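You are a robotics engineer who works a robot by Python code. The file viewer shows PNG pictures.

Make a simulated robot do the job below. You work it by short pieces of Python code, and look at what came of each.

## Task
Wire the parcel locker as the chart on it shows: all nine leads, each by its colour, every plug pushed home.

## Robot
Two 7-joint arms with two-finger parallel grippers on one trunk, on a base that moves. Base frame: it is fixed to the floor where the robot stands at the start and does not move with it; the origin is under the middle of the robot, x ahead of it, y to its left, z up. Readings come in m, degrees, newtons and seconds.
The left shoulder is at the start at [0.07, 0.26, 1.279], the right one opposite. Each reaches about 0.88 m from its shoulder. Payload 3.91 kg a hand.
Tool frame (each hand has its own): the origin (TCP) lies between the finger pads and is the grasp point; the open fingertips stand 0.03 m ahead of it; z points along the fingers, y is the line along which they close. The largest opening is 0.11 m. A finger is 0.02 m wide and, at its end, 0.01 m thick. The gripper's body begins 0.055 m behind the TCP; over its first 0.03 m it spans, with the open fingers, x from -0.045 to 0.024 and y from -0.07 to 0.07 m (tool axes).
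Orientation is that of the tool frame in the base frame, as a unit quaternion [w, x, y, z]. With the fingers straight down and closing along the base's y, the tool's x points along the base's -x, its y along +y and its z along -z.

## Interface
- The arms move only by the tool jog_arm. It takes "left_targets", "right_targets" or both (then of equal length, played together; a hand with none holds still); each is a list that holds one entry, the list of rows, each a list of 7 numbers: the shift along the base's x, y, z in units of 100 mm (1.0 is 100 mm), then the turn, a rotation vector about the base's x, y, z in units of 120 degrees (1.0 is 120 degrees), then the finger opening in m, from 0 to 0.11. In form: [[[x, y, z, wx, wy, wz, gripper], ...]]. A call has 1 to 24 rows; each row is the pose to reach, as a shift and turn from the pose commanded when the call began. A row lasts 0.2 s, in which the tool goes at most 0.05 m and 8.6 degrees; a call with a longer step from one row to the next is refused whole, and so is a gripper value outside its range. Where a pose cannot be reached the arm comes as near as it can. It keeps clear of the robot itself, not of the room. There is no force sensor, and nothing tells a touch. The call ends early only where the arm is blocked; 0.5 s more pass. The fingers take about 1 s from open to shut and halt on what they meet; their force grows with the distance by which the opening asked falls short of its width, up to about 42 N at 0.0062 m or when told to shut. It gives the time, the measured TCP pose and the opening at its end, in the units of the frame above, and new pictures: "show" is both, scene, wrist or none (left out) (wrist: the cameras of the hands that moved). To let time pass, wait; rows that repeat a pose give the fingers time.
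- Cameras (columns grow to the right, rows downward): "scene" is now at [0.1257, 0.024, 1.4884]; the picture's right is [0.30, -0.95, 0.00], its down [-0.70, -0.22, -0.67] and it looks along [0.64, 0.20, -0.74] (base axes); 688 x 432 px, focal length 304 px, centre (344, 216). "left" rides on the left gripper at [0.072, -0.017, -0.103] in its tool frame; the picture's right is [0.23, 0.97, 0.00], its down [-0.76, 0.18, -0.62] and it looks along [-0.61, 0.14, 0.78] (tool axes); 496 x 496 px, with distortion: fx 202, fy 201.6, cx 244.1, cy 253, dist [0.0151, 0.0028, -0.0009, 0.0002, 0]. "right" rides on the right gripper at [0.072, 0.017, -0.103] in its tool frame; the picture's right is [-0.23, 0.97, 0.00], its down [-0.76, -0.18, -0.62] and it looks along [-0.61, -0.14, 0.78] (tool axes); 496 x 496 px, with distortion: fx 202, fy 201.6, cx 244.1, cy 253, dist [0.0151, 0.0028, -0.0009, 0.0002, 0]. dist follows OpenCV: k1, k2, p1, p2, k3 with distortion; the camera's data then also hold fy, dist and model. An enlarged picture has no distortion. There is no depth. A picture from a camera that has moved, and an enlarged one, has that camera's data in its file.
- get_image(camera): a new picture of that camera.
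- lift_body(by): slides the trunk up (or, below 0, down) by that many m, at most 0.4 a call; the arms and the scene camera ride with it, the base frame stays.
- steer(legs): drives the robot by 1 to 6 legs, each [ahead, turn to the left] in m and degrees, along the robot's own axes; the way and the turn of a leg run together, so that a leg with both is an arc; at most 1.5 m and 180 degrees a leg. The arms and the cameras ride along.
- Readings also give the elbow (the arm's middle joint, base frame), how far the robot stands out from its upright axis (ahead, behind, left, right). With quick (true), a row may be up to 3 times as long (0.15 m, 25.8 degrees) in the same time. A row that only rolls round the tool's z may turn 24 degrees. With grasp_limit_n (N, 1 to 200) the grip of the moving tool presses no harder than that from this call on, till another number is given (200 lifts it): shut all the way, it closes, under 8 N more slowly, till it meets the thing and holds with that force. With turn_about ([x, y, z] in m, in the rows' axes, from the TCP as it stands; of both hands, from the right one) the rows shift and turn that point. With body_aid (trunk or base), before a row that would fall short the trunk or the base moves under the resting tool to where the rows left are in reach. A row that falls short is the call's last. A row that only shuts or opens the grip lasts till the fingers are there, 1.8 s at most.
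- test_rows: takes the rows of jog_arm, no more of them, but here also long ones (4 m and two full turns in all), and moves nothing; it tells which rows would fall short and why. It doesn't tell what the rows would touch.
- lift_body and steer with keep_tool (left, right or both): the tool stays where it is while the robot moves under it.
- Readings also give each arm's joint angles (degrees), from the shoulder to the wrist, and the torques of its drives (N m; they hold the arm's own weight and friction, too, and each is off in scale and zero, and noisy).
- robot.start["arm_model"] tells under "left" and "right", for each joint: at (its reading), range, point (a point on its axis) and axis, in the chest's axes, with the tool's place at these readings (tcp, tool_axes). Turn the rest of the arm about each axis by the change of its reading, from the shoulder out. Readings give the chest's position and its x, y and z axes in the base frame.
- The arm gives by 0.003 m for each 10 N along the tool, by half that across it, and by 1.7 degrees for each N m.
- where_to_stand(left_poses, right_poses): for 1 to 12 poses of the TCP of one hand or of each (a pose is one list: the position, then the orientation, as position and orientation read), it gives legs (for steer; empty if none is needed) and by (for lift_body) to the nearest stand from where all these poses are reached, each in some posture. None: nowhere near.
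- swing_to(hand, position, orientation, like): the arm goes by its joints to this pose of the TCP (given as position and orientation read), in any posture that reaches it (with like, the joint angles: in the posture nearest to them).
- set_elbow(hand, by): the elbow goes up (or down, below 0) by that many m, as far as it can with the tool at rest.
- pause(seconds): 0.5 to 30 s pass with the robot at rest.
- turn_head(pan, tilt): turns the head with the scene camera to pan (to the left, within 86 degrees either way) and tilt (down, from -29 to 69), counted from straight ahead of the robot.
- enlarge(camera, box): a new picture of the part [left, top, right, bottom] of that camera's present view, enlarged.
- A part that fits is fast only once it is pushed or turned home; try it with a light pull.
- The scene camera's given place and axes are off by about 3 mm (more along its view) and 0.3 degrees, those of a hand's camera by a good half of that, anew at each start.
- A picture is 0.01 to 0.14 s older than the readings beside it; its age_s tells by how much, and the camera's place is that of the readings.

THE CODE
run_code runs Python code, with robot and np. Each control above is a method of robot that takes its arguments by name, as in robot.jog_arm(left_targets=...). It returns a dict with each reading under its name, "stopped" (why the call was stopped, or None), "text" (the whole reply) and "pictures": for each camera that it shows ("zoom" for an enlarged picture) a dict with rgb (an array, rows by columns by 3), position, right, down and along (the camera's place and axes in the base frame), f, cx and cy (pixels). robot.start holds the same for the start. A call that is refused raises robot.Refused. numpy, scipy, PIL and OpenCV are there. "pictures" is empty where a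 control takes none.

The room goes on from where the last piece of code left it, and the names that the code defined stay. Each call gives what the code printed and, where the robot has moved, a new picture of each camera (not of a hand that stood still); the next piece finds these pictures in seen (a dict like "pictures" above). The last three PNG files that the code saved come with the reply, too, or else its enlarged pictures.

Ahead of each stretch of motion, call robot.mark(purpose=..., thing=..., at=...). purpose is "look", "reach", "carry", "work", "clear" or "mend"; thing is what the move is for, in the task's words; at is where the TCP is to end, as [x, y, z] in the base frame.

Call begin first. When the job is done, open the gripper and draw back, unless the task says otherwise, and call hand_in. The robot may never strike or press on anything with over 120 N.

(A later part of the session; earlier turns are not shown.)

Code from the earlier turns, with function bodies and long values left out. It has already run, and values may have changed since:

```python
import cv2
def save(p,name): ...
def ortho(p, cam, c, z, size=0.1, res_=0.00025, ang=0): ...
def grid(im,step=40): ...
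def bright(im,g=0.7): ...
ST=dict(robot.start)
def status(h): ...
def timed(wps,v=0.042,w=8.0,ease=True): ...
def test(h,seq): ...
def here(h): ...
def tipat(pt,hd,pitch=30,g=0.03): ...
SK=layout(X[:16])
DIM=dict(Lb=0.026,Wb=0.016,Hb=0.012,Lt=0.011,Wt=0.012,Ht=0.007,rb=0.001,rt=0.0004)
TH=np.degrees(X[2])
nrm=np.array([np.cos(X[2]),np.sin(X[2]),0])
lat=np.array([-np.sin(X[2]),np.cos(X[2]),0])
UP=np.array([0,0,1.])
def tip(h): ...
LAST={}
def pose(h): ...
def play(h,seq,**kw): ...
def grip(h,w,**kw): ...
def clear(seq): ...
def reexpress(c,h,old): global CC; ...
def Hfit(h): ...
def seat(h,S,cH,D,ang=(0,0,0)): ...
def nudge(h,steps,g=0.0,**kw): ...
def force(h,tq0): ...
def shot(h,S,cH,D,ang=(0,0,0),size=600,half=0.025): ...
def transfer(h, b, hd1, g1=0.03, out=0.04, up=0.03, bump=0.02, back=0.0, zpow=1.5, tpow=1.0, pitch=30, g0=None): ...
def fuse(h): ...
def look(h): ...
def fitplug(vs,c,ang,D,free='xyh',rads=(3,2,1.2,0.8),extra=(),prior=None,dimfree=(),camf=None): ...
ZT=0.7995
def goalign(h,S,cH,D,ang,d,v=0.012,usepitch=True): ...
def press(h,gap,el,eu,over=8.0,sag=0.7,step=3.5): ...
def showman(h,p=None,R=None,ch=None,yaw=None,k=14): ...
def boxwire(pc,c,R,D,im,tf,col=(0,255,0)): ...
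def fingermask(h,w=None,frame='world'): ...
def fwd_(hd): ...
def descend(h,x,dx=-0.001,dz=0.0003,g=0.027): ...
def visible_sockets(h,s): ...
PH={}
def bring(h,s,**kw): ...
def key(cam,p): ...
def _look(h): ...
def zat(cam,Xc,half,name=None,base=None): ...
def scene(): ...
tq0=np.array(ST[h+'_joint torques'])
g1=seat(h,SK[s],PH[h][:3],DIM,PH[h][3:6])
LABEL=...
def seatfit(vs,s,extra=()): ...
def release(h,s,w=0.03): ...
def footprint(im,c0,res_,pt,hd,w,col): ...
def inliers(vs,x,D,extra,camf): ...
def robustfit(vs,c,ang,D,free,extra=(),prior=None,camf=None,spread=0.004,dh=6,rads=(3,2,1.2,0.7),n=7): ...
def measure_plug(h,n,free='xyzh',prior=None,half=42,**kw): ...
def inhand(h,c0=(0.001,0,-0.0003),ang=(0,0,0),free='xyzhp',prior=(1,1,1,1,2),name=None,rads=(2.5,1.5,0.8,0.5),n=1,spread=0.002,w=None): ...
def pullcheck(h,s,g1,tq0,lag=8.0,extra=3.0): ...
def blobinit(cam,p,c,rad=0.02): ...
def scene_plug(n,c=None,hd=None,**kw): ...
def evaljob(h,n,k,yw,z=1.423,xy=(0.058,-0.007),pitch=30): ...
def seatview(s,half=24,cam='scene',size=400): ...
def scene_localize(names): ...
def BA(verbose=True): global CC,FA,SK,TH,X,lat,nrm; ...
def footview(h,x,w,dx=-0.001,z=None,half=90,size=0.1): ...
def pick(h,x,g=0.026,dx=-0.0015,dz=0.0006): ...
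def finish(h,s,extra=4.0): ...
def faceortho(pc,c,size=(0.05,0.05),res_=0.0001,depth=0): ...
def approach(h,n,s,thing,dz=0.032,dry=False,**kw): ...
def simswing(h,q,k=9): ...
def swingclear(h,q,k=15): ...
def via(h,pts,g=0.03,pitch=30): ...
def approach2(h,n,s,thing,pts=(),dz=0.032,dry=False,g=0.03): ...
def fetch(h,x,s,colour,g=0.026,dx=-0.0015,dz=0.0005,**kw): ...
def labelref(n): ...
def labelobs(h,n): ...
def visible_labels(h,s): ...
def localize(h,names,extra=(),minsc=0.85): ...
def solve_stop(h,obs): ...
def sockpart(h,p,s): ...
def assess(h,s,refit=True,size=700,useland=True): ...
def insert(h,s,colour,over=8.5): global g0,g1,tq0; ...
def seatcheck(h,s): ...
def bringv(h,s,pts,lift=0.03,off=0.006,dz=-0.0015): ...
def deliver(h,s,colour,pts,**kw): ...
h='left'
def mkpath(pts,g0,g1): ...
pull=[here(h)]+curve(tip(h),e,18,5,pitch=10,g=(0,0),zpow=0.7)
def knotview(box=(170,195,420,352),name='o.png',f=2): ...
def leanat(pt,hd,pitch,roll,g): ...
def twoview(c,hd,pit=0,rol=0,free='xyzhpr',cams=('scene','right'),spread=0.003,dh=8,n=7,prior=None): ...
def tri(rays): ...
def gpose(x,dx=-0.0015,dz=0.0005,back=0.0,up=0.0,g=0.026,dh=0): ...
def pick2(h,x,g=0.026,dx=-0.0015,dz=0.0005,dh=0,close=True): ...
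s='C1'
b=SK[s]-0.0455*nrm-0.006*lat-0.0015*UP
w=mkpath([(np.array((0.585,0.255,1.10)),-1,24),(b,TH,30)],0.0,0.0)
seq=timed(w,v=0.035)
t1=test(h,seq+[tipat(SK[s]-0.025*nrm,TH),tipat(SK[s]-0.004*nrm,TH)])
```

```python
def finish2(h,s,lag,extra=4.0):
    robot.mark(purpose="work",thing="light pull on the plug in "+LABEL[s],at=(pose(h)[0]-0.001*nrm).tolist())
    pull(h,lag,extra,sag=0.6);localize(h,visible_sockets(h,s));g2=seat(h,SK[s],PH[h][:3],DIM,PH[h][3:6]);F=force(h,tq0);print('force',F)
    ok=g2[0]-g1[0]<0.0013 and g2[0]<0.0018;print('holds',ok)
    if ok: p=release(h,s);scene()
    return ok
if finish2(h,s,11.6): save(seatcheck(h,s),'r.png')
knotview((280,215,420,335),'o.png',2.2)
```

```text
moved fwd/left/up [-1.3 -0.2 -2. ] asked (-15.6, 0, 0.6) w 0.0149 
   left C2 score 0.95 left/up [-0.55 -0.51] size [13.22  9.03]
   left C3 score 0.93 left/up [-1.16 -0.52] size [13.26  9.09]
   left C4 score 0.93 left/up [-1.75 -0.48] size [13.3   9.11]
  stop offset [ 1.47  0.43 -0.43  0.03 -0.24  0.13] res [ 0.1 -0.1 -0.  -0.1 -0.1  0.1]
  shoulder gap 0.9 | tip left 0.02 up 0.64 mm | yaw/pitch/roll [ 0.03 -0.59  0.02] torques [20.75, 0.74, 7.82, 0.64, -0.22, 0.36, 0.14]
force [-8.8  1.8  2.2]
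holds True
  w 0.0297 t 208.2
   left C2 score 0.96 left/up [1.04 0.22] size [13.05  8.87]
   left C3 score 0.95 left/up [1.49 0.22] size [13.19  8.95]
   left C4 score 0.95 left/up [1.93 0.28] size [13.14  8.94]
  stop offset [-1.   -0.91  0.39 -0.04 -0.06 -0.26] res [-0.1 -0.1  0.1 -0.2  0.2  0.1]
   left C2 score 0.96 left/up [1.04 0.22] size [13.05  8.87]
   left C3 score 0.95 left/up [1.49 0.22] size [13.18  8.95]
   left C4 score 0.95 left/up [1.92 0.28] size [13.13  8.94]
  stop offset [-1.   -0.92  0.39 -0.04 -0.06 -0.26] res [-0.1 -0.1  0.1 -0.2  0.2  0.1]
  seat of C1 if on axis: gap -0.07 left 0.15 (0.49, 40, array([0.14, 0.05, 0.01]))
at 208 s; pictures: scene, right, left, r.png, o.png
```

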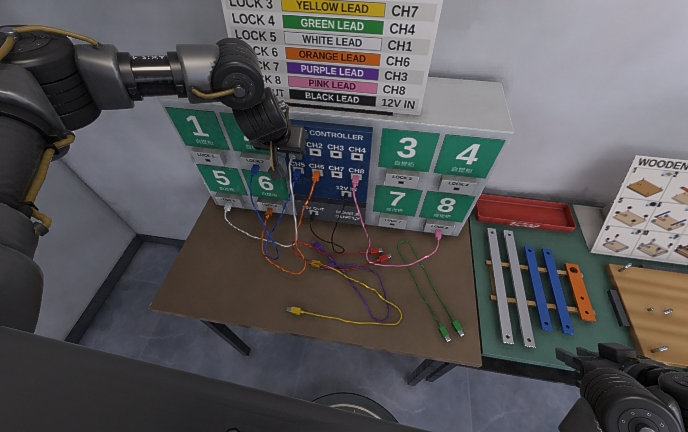

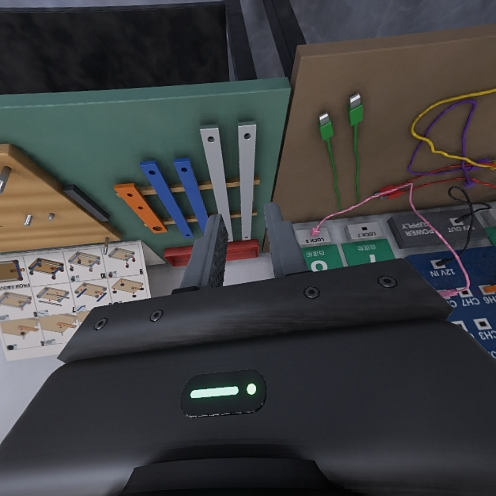

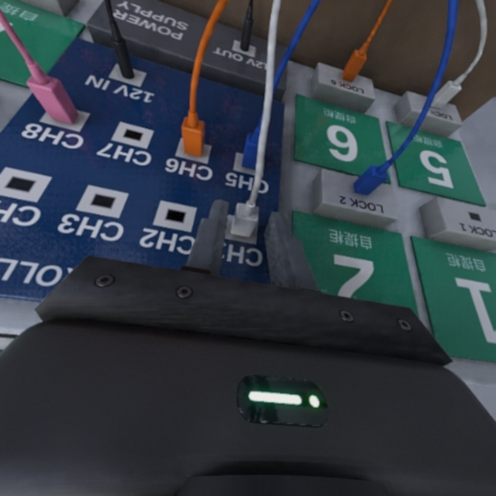

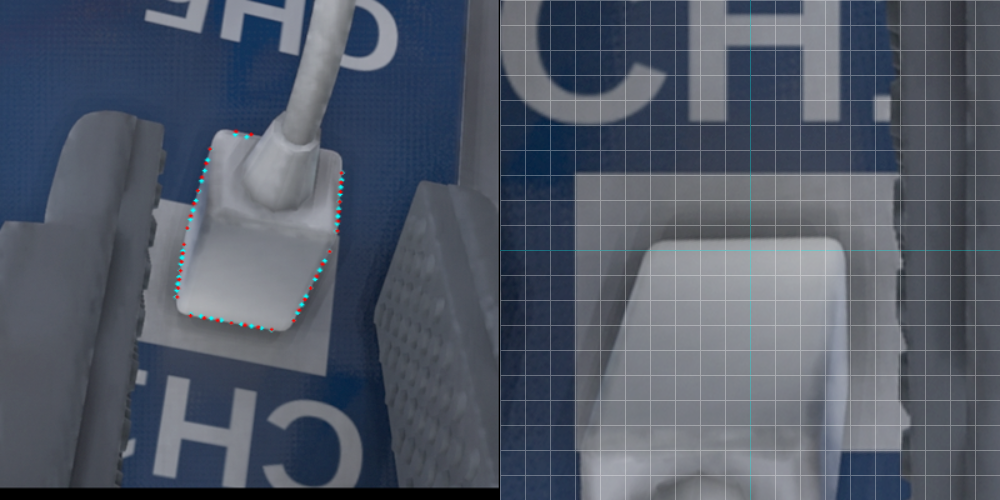

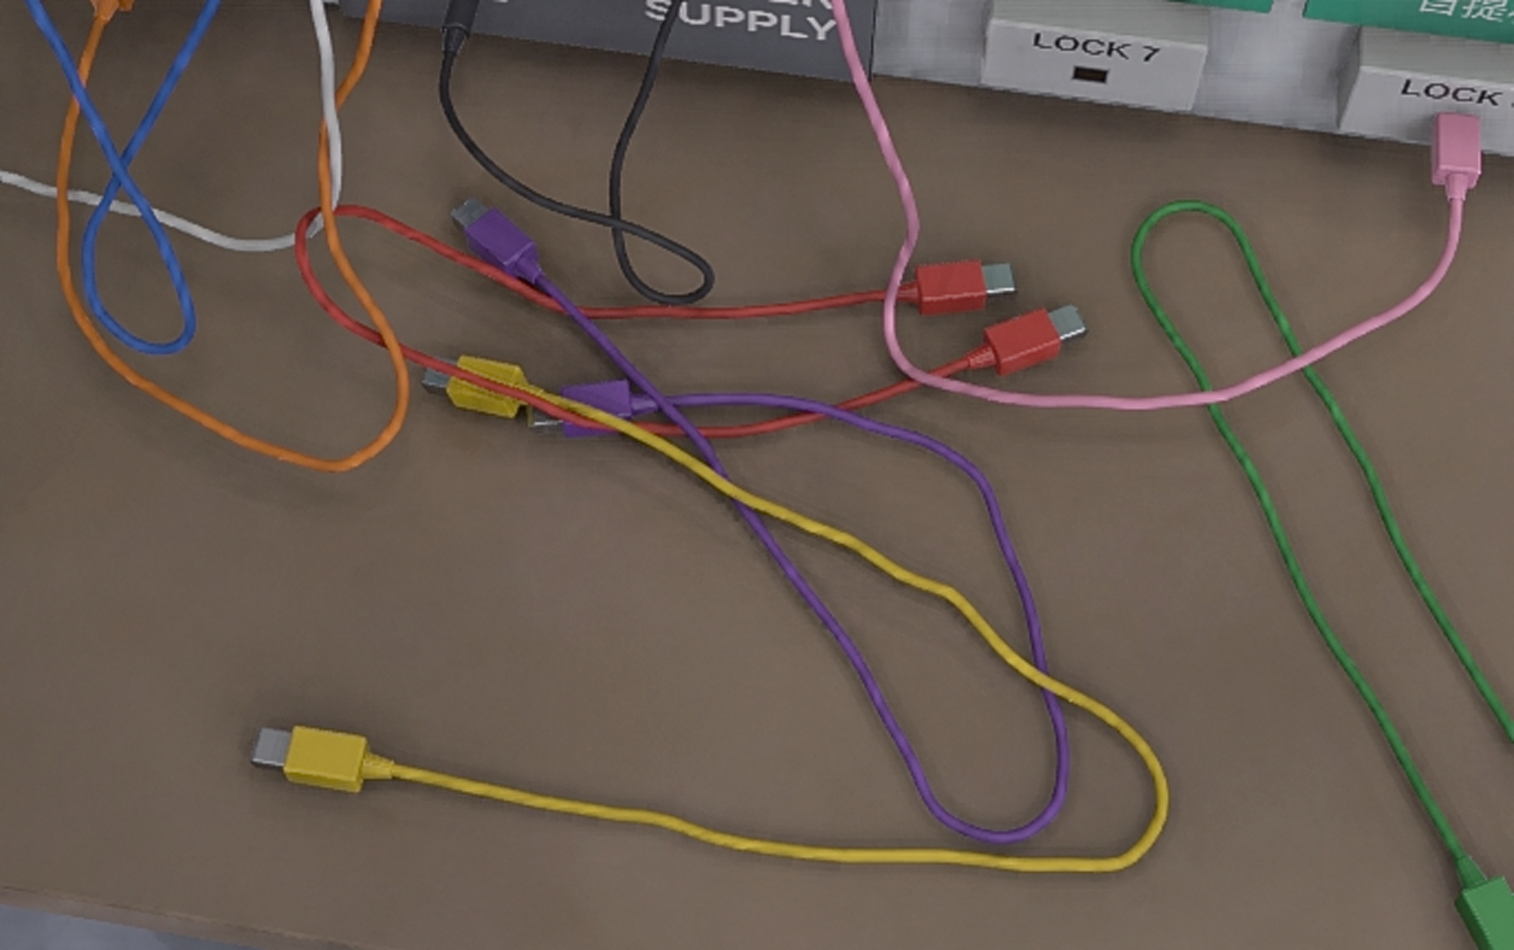

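```python
knotview((288,228,352,278),'o.png',2.6)
look('right');p=zat('right',np.array([0.56,0.22,0.84]),42,None,LAST['right'])
save(cv2.resize(bright(p['rgb']),(1000,1000),interpolation=cv2.INTER_CUBIC),'r.png')
p=zat('scene',np.array([0.53,0.14,ZT]),90,None,LAST['scene'])
im=grid(bright(ortho(p,'scene',np.array([0.55,0.15]),ZT+0.003,size=0.48,res_=0.0004,ang=0)),125)
save(im,'t.png')
```

```text
at 208 s; pictures: o.png, r.png, t.png
```

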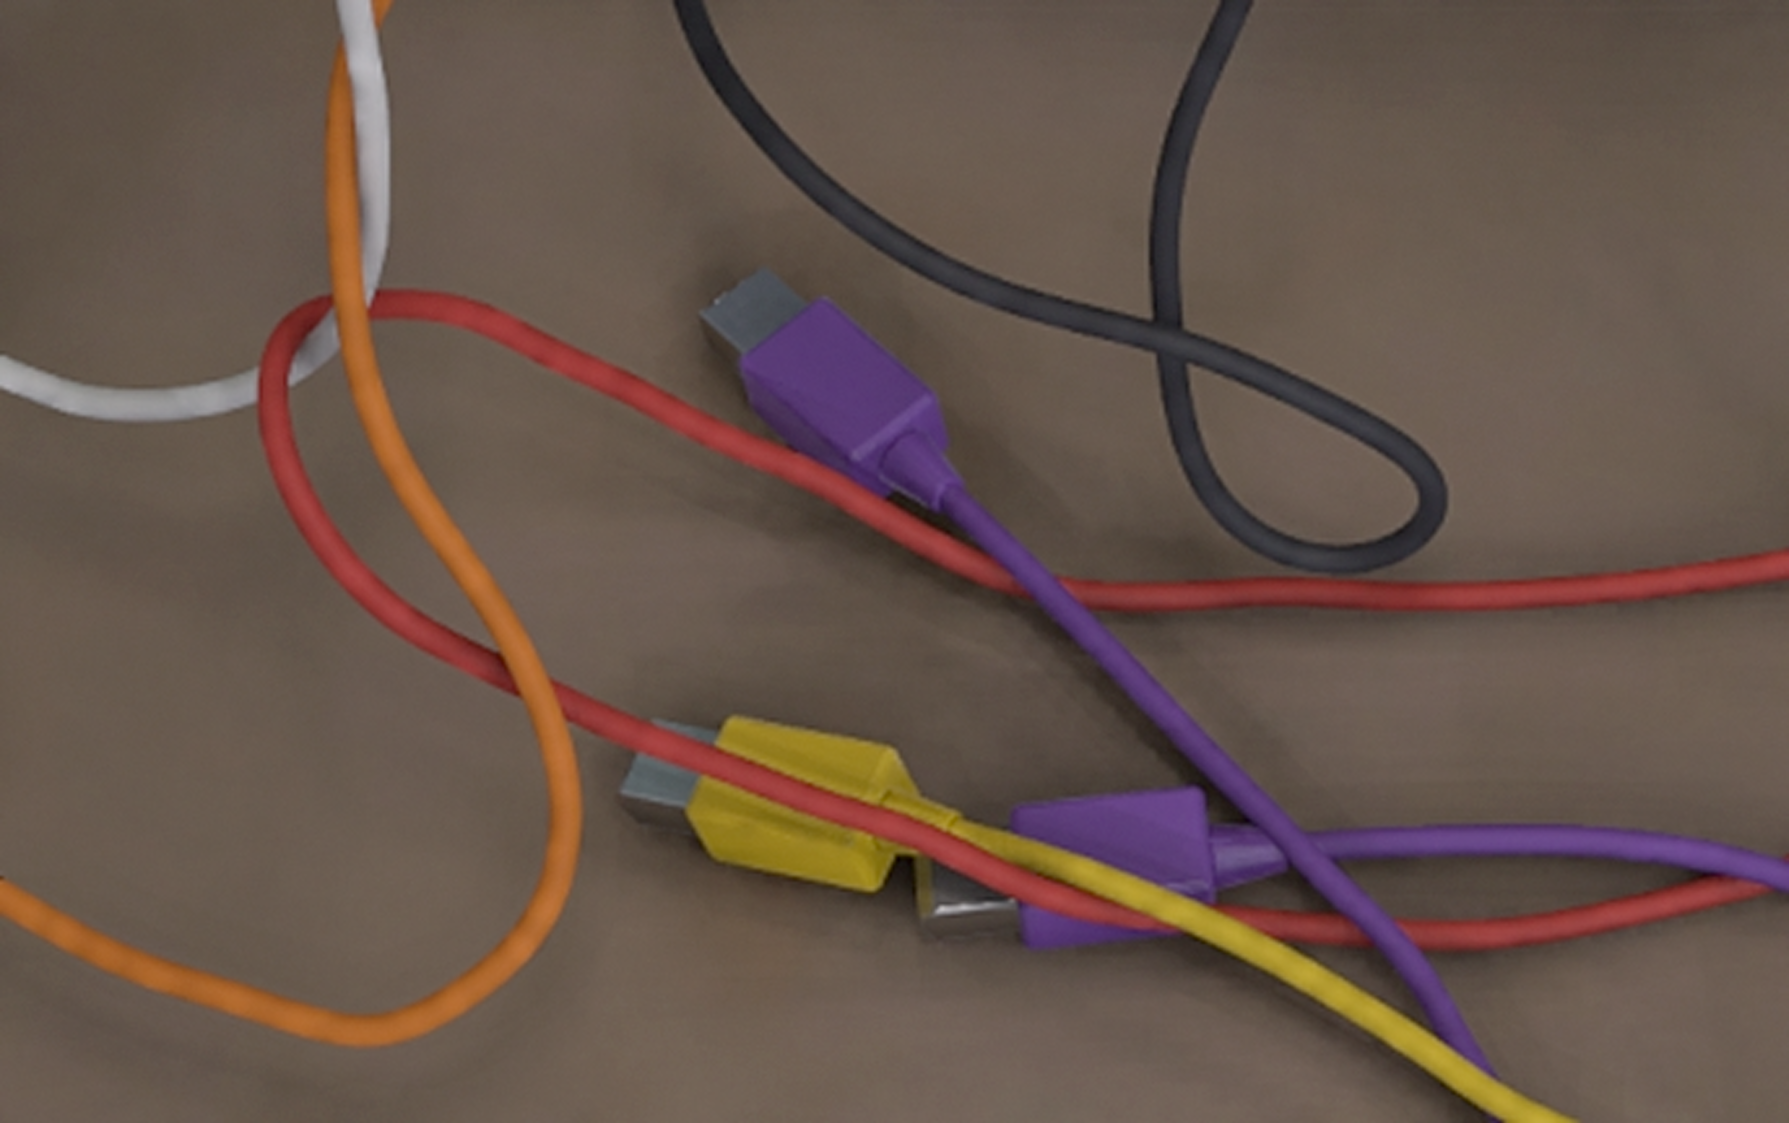

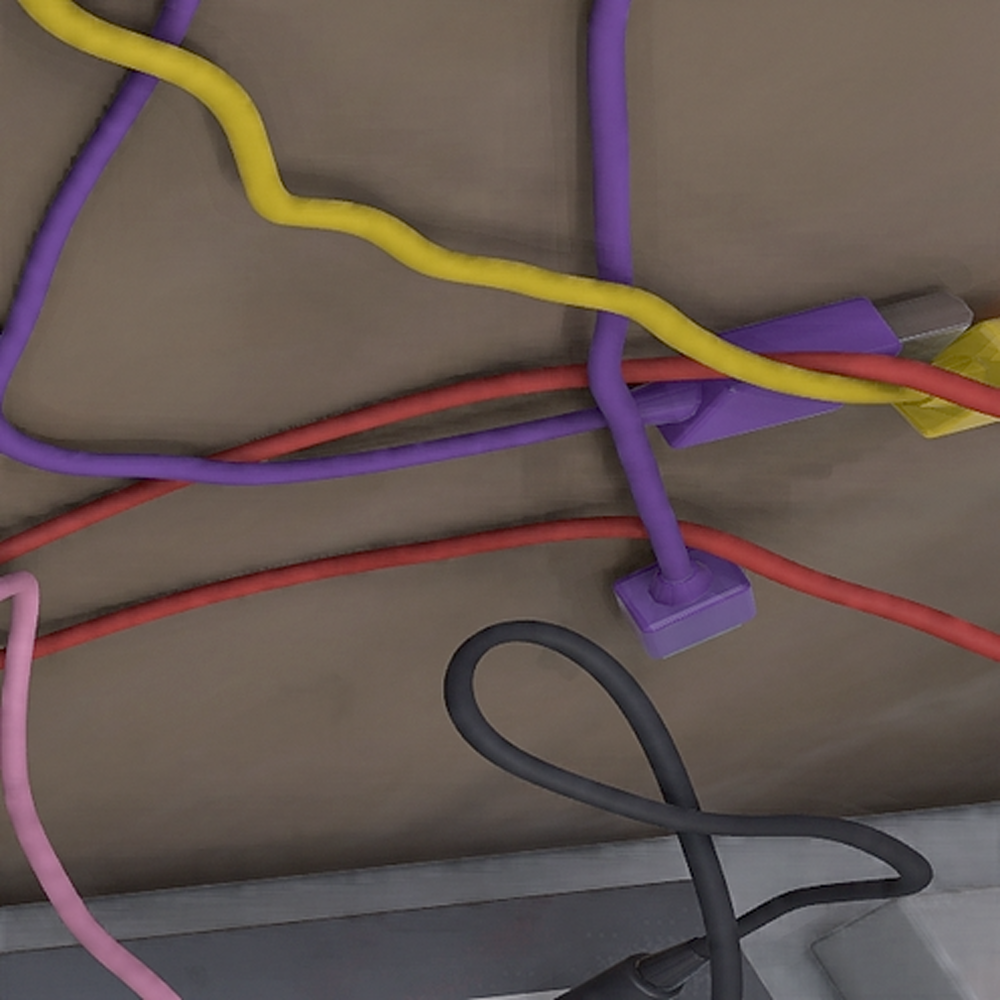

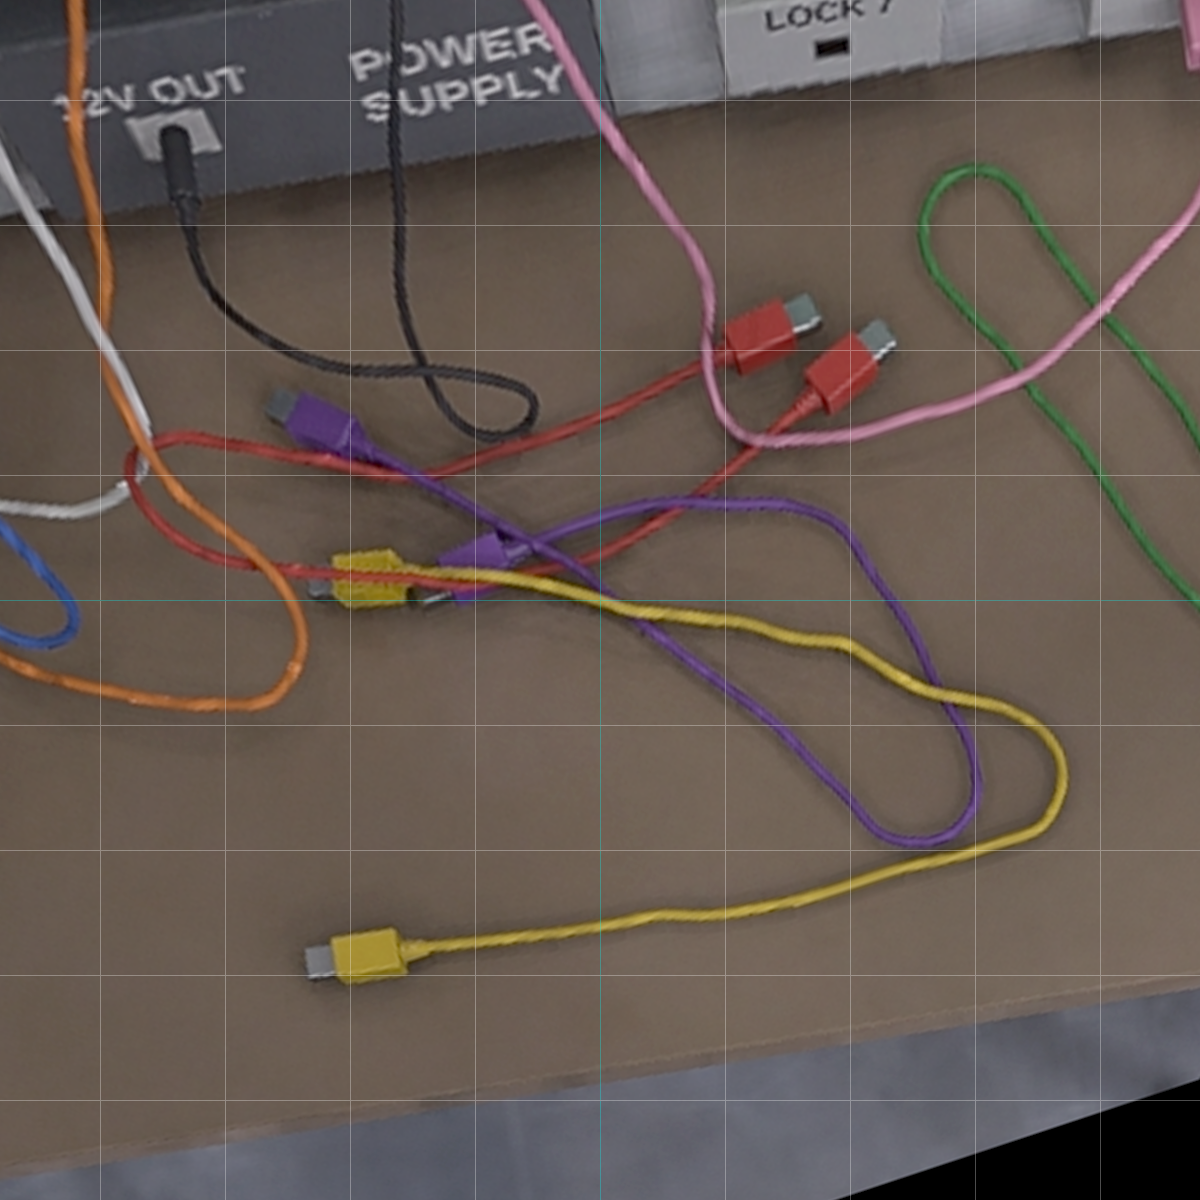

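```python
h='left';a=tip(h);PN=np.array([0.538,0.112,ZT+0.004]);HN=-98;PIT=12
w=mkpath([(a-0.05*nrm+0.025*UP,9,30),(np.array((0.56,0.26,1.11)),-15,20),(np.array((0.525,0.15,0.98)),-60,14),(PN+UP*0.04,HN,PIT)],0.03,0.024)
seq=timed(w)
w2_=[tipat(PN,HN,PIT),tipat(PN+[0.01,-0.02,0.09],HN,PIT),tipat((0.46,0.13,0.89),HN,PIT),tipat((0.455,0.33,0.81),HN+8,PIT)]
t1=test(h,seq+w2_[:1]);t2=test(h,timed(w+w2_));print(len(seq),clear(seq),t1,'|',t2)
if 'every row' in t1 and 'every row' in t2:
    robot.mark(purpose="reach",thing="yellow lead lying on the purple and red leads",at=tipat(PN,HN,PIT)[0].tolist())
    play(h,seq);status(h);look('right')
    p=zat(h,PN,70,None,LAST[h]);pr=zat('right',PN,40,None,LAST['right'])
    save(np.hstack([grid(bright(ortho(p,h,PN,ZT+0.008,size=0.14,res_=0.0002,ang=HN)),50),grid(bright(ortho(pr,'right',PN,ZT+0.008,size=0.14,res_=0.0002,ang=HN)),50)]),'o.png')
```

```text
17 hand clears face 39 mm, table 122 mm every row is in reach | every row is in reach
  err mm fwd/left/up: cam [ 2.   1.5 -1. ] reading [ 2.1  1.5 -0.3] rot [ 0.22 -0.22 -0.11] w 0.0244
left tcp [0.54   0.1159 0.8719] tip [0.5392 0.1096 0.8425] head/pitch/roll [-98.11  12.22   0.22] w 0.0244 q [69.0, 7.9, -119.1, 69.8, -43.9, -1.5, 48.6] chest [ 0.0582 -0.0065  1.4241] 6.67 t 212.1
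at 212 s; pictures: scene, left, o.png
```

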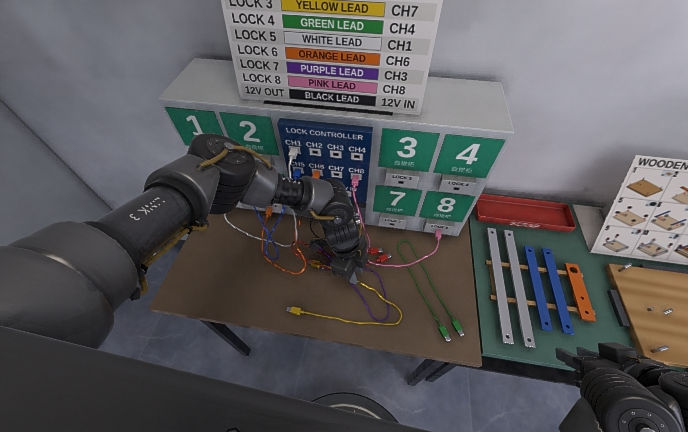

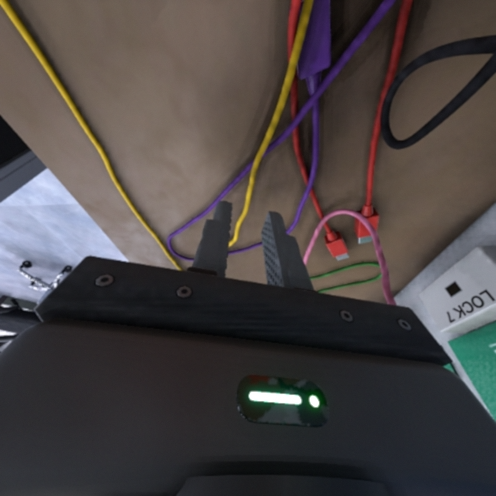

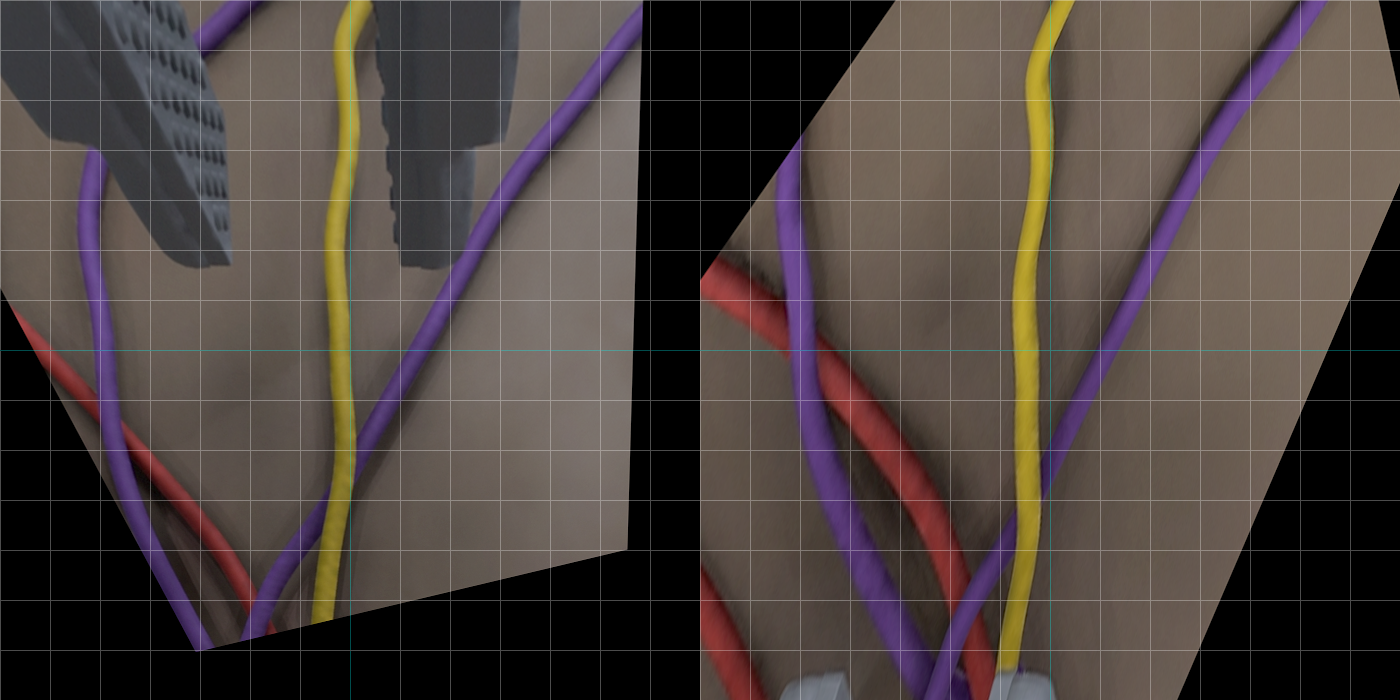

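```python
fh=fwd_(HN);lh=np.cross(UP,fh)
c=np.r_[PN[:2],ZT+0.0065]+0.012*fh+0.002*lh
play(h,timed([here(h),tipat(c+UP*0.014,HN,PIT,0.015),tipat(c,HN,PIT,0.015)],v=0.018));grip(h,0.0)
p0_=zat(h,tip(h),60,None,LAST[h])
if 0.002<ST['left_gripper_width']<0.005:
    seq=timed([here(h),tipat(c+[0.012,-0.012,0.03],HN,PIT,0),tipat(c+[0.012,-0.03,0.10],HN,PIT,0)],v=0.03)
    robot.mark(purpose="carry",thing="yellow lead, off the purple and red leads",at=tipat((0.455,0.31,0.81),HN,PIT)[0].tolist())
    play(h,seq);status(h);scene();knotview((280,215,420,335),'o.png',2)
look('right');p=zat('right',np.array([0.55,0.16,0.85]),55,None,LAST['right'])
save(np.hstack([cv2.resize(bright(p0_['rgb']),(800,800)),cv2.resize(bright(p['rgb']),(800,800),interpolation=cv2.INTER_CUBIC)]),'r.png')
```

```text
err mm fwd/left/up: cam [-0.8  0.5 -0. ] reading [-0.4  0.7  0.1] rot [ 0.03 -0.18 -0.3 ] w 0.0146
  w 0.0026 t 213.8
  err mm fwd/left/up: cam [-1.8 -0.5  1.5] reading [-2.  -1.5  1.8] rot [ 0.09 -0.24  0.24] w 0.0026
left tcp [0.5509 0.0779 0.9369] tip [0.5501 0.0716 0.9075] head/pitch/roll [-97.76  12.24   0.09] w 0.0026 q [75.3, 5.5, -114.8, 75.6, -50.9, -1.3, 56.1] chest [ 0.0585 -0.006   1.423 ] 6.67 t 215.3
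at 215 s; pictures: scene, left, o.png, r.png
```

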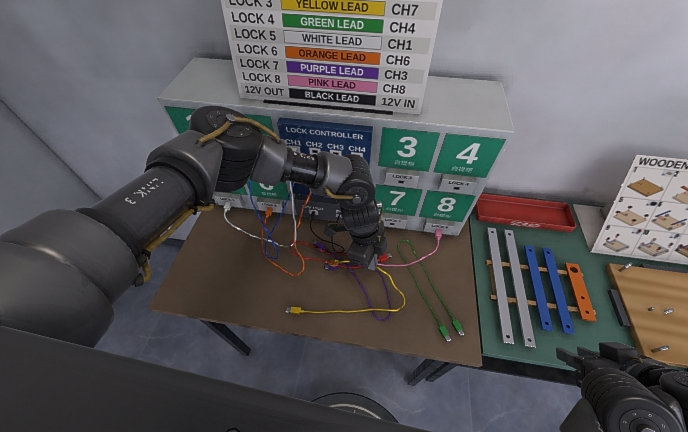

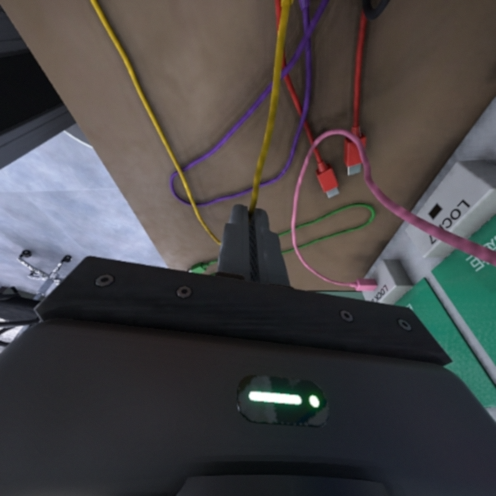

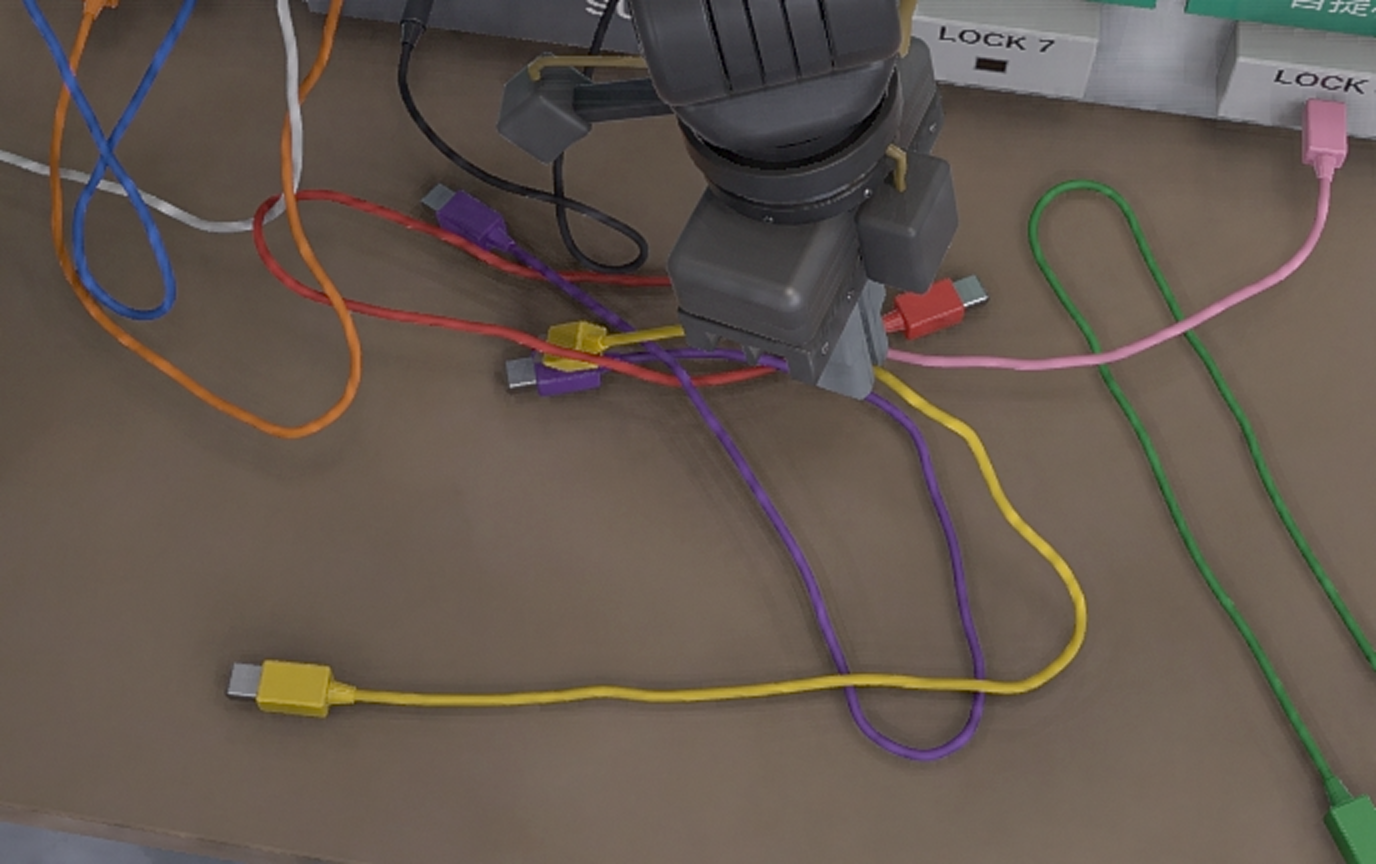

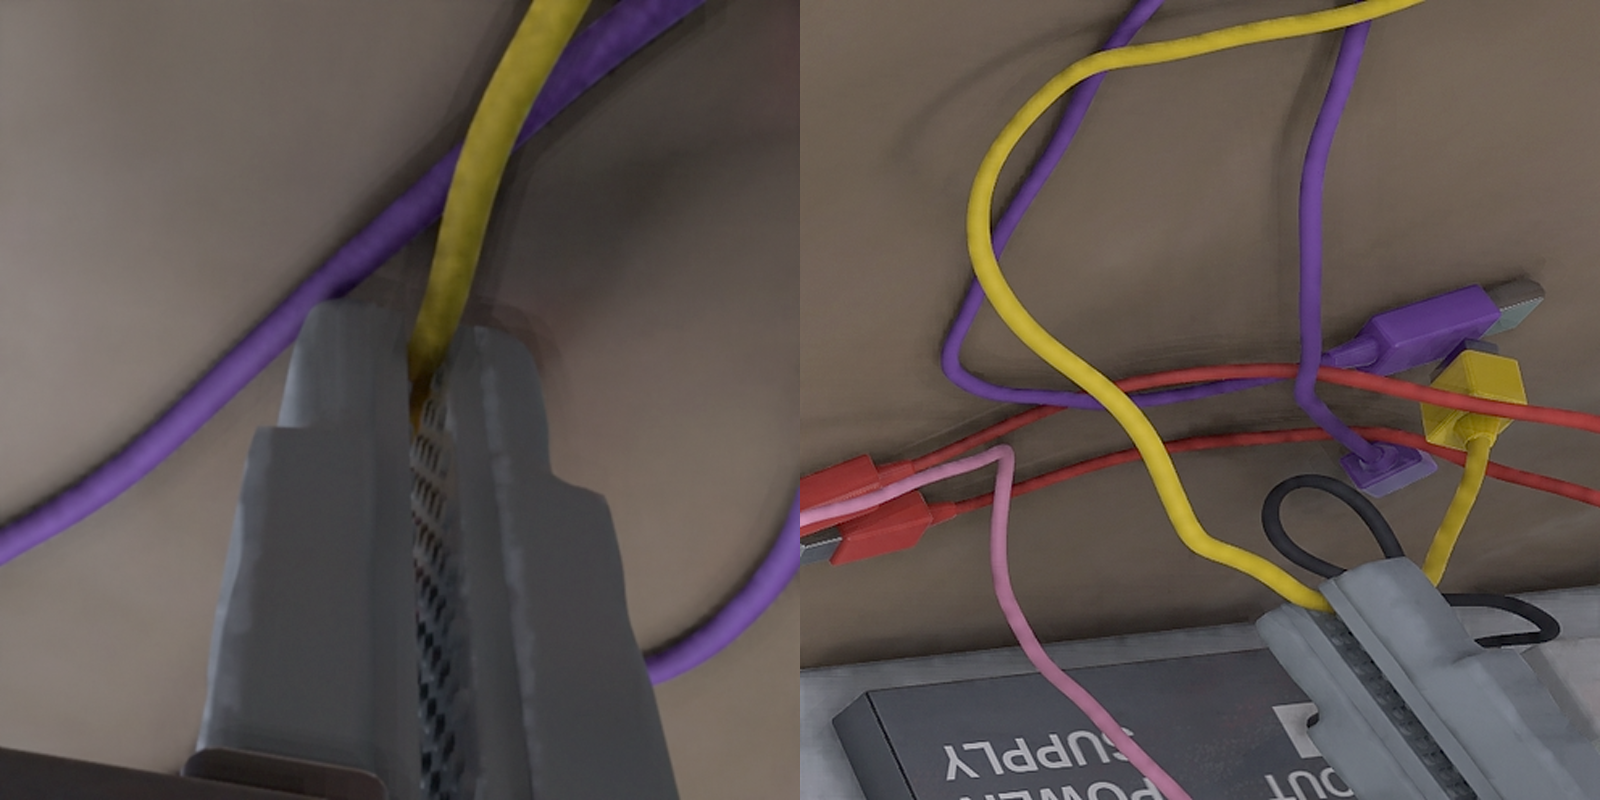

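```python
w=mkpath([(np.array((0.548,0.075,0.97)),-98,12),(np.array((0.475,0.12,0.995)),-95,12),(np.array((0.452,0.30,0.965)),-90,12),(np.array((0.452,0.335,0.89)),-88,12),(np.array((0.455,0.305,0.807)),-88,12)],0.0,0.0)
seq=timed(w,v=0.035);t1=test(h,seq);print(len(seq),clear(seq),t1)
if 'every row' in t1:
    play(h,seq);status(h);scene();knotview((190,205,420,345),'o.png',2)
```

```text
17 hand clears face 100 mm, table 86 mm every row is in reach
  err mm fwd/left/up: cam [-0.6 -0.4 -1.6] reading [-0.5 -1.6 -1.6] rot [ 0.17 -0.14 -0.11] w 0.0026
left tcp [0.4544 0.3119 0.8348] tip [0.4547 0.3056 0.8055] head/pitch/roll [-88.11  12.14   0.17] w 0.0026 q [62.8, 36.7, -118.0, 85.1, -35.4, -8.9, 39.6] chest [ 0.0584 -0.006   1.4227] 6.67 t 219.3
at 219 s; pictures: scene, left, o.png
```

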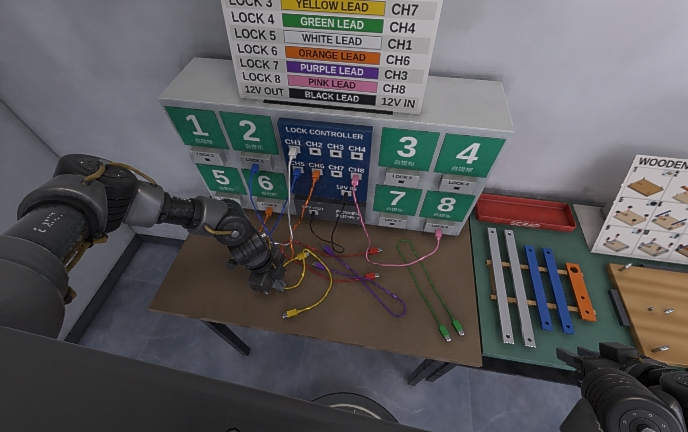

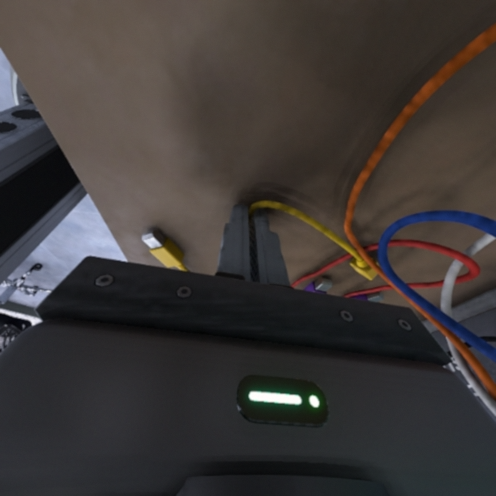

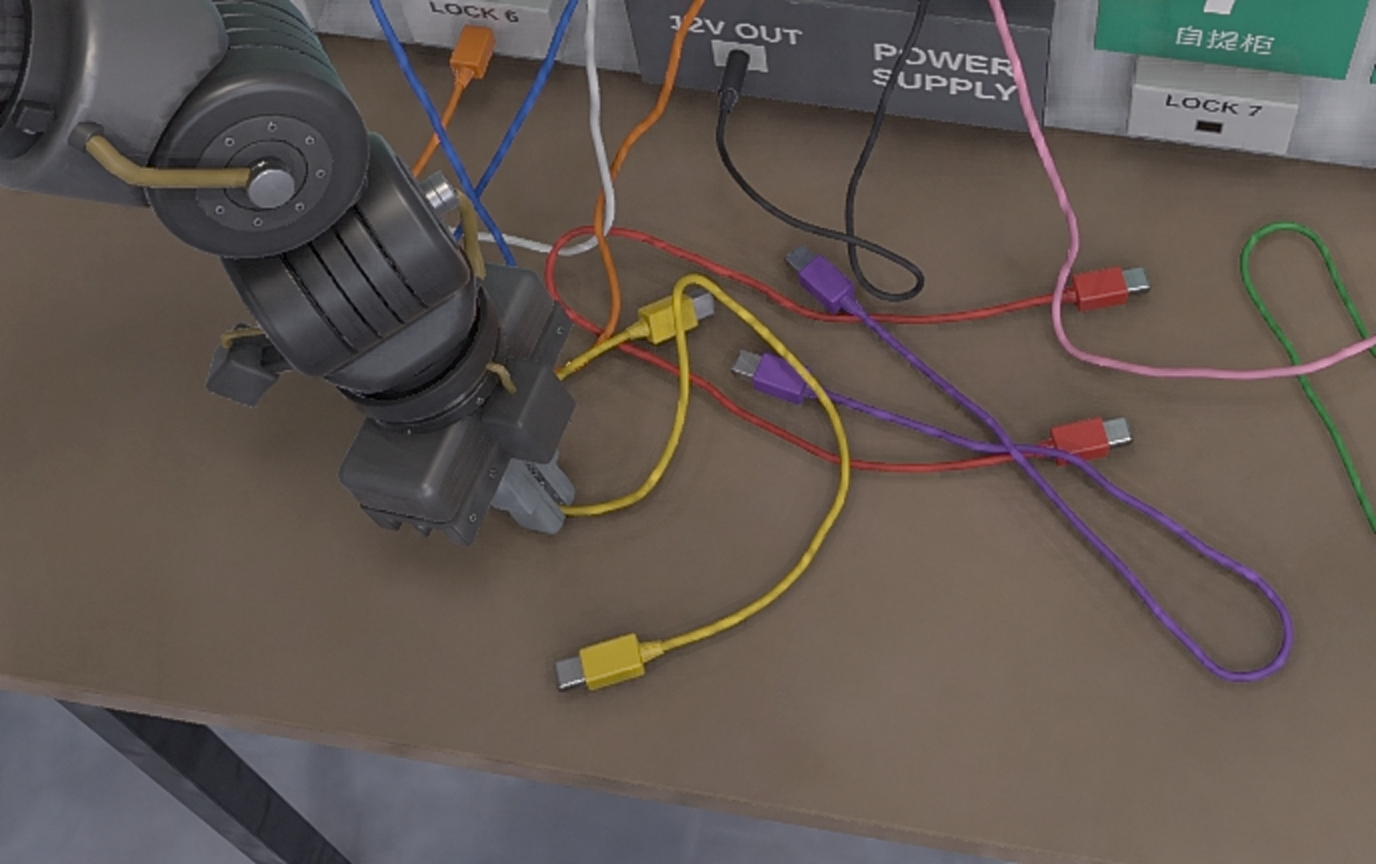

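```python
look('right');p=zat('right',np.array([0.52,0.24,0.85]),50,None,LAST['right'])
save(cv2.resize(bright(p['rgb']),(1000,1000),interpolation=cv2.INTER_CUBIC),'r.png')
z=robot.enlarge(camera='left',box=[230,170,496,400]);save(cv2.resize(bright(z['pictures']['zoom']['rgb']),None,fx=2.2,fy=2.2,interpolation=cv2.INTER_CUBIC),'o.png')
p=zat('scene',np.array([0.50,0.2,ZT]),90,None,LAST['scene'])
save(grid(bright(ortho(p,'scene',np.array([0.50,0.20]),ZT+0.003,size=0.48,res_=0.0004,ang=0)),125),'t.png')
```

```text
at 219 s; pictures: r.png, o.png, t.png
```

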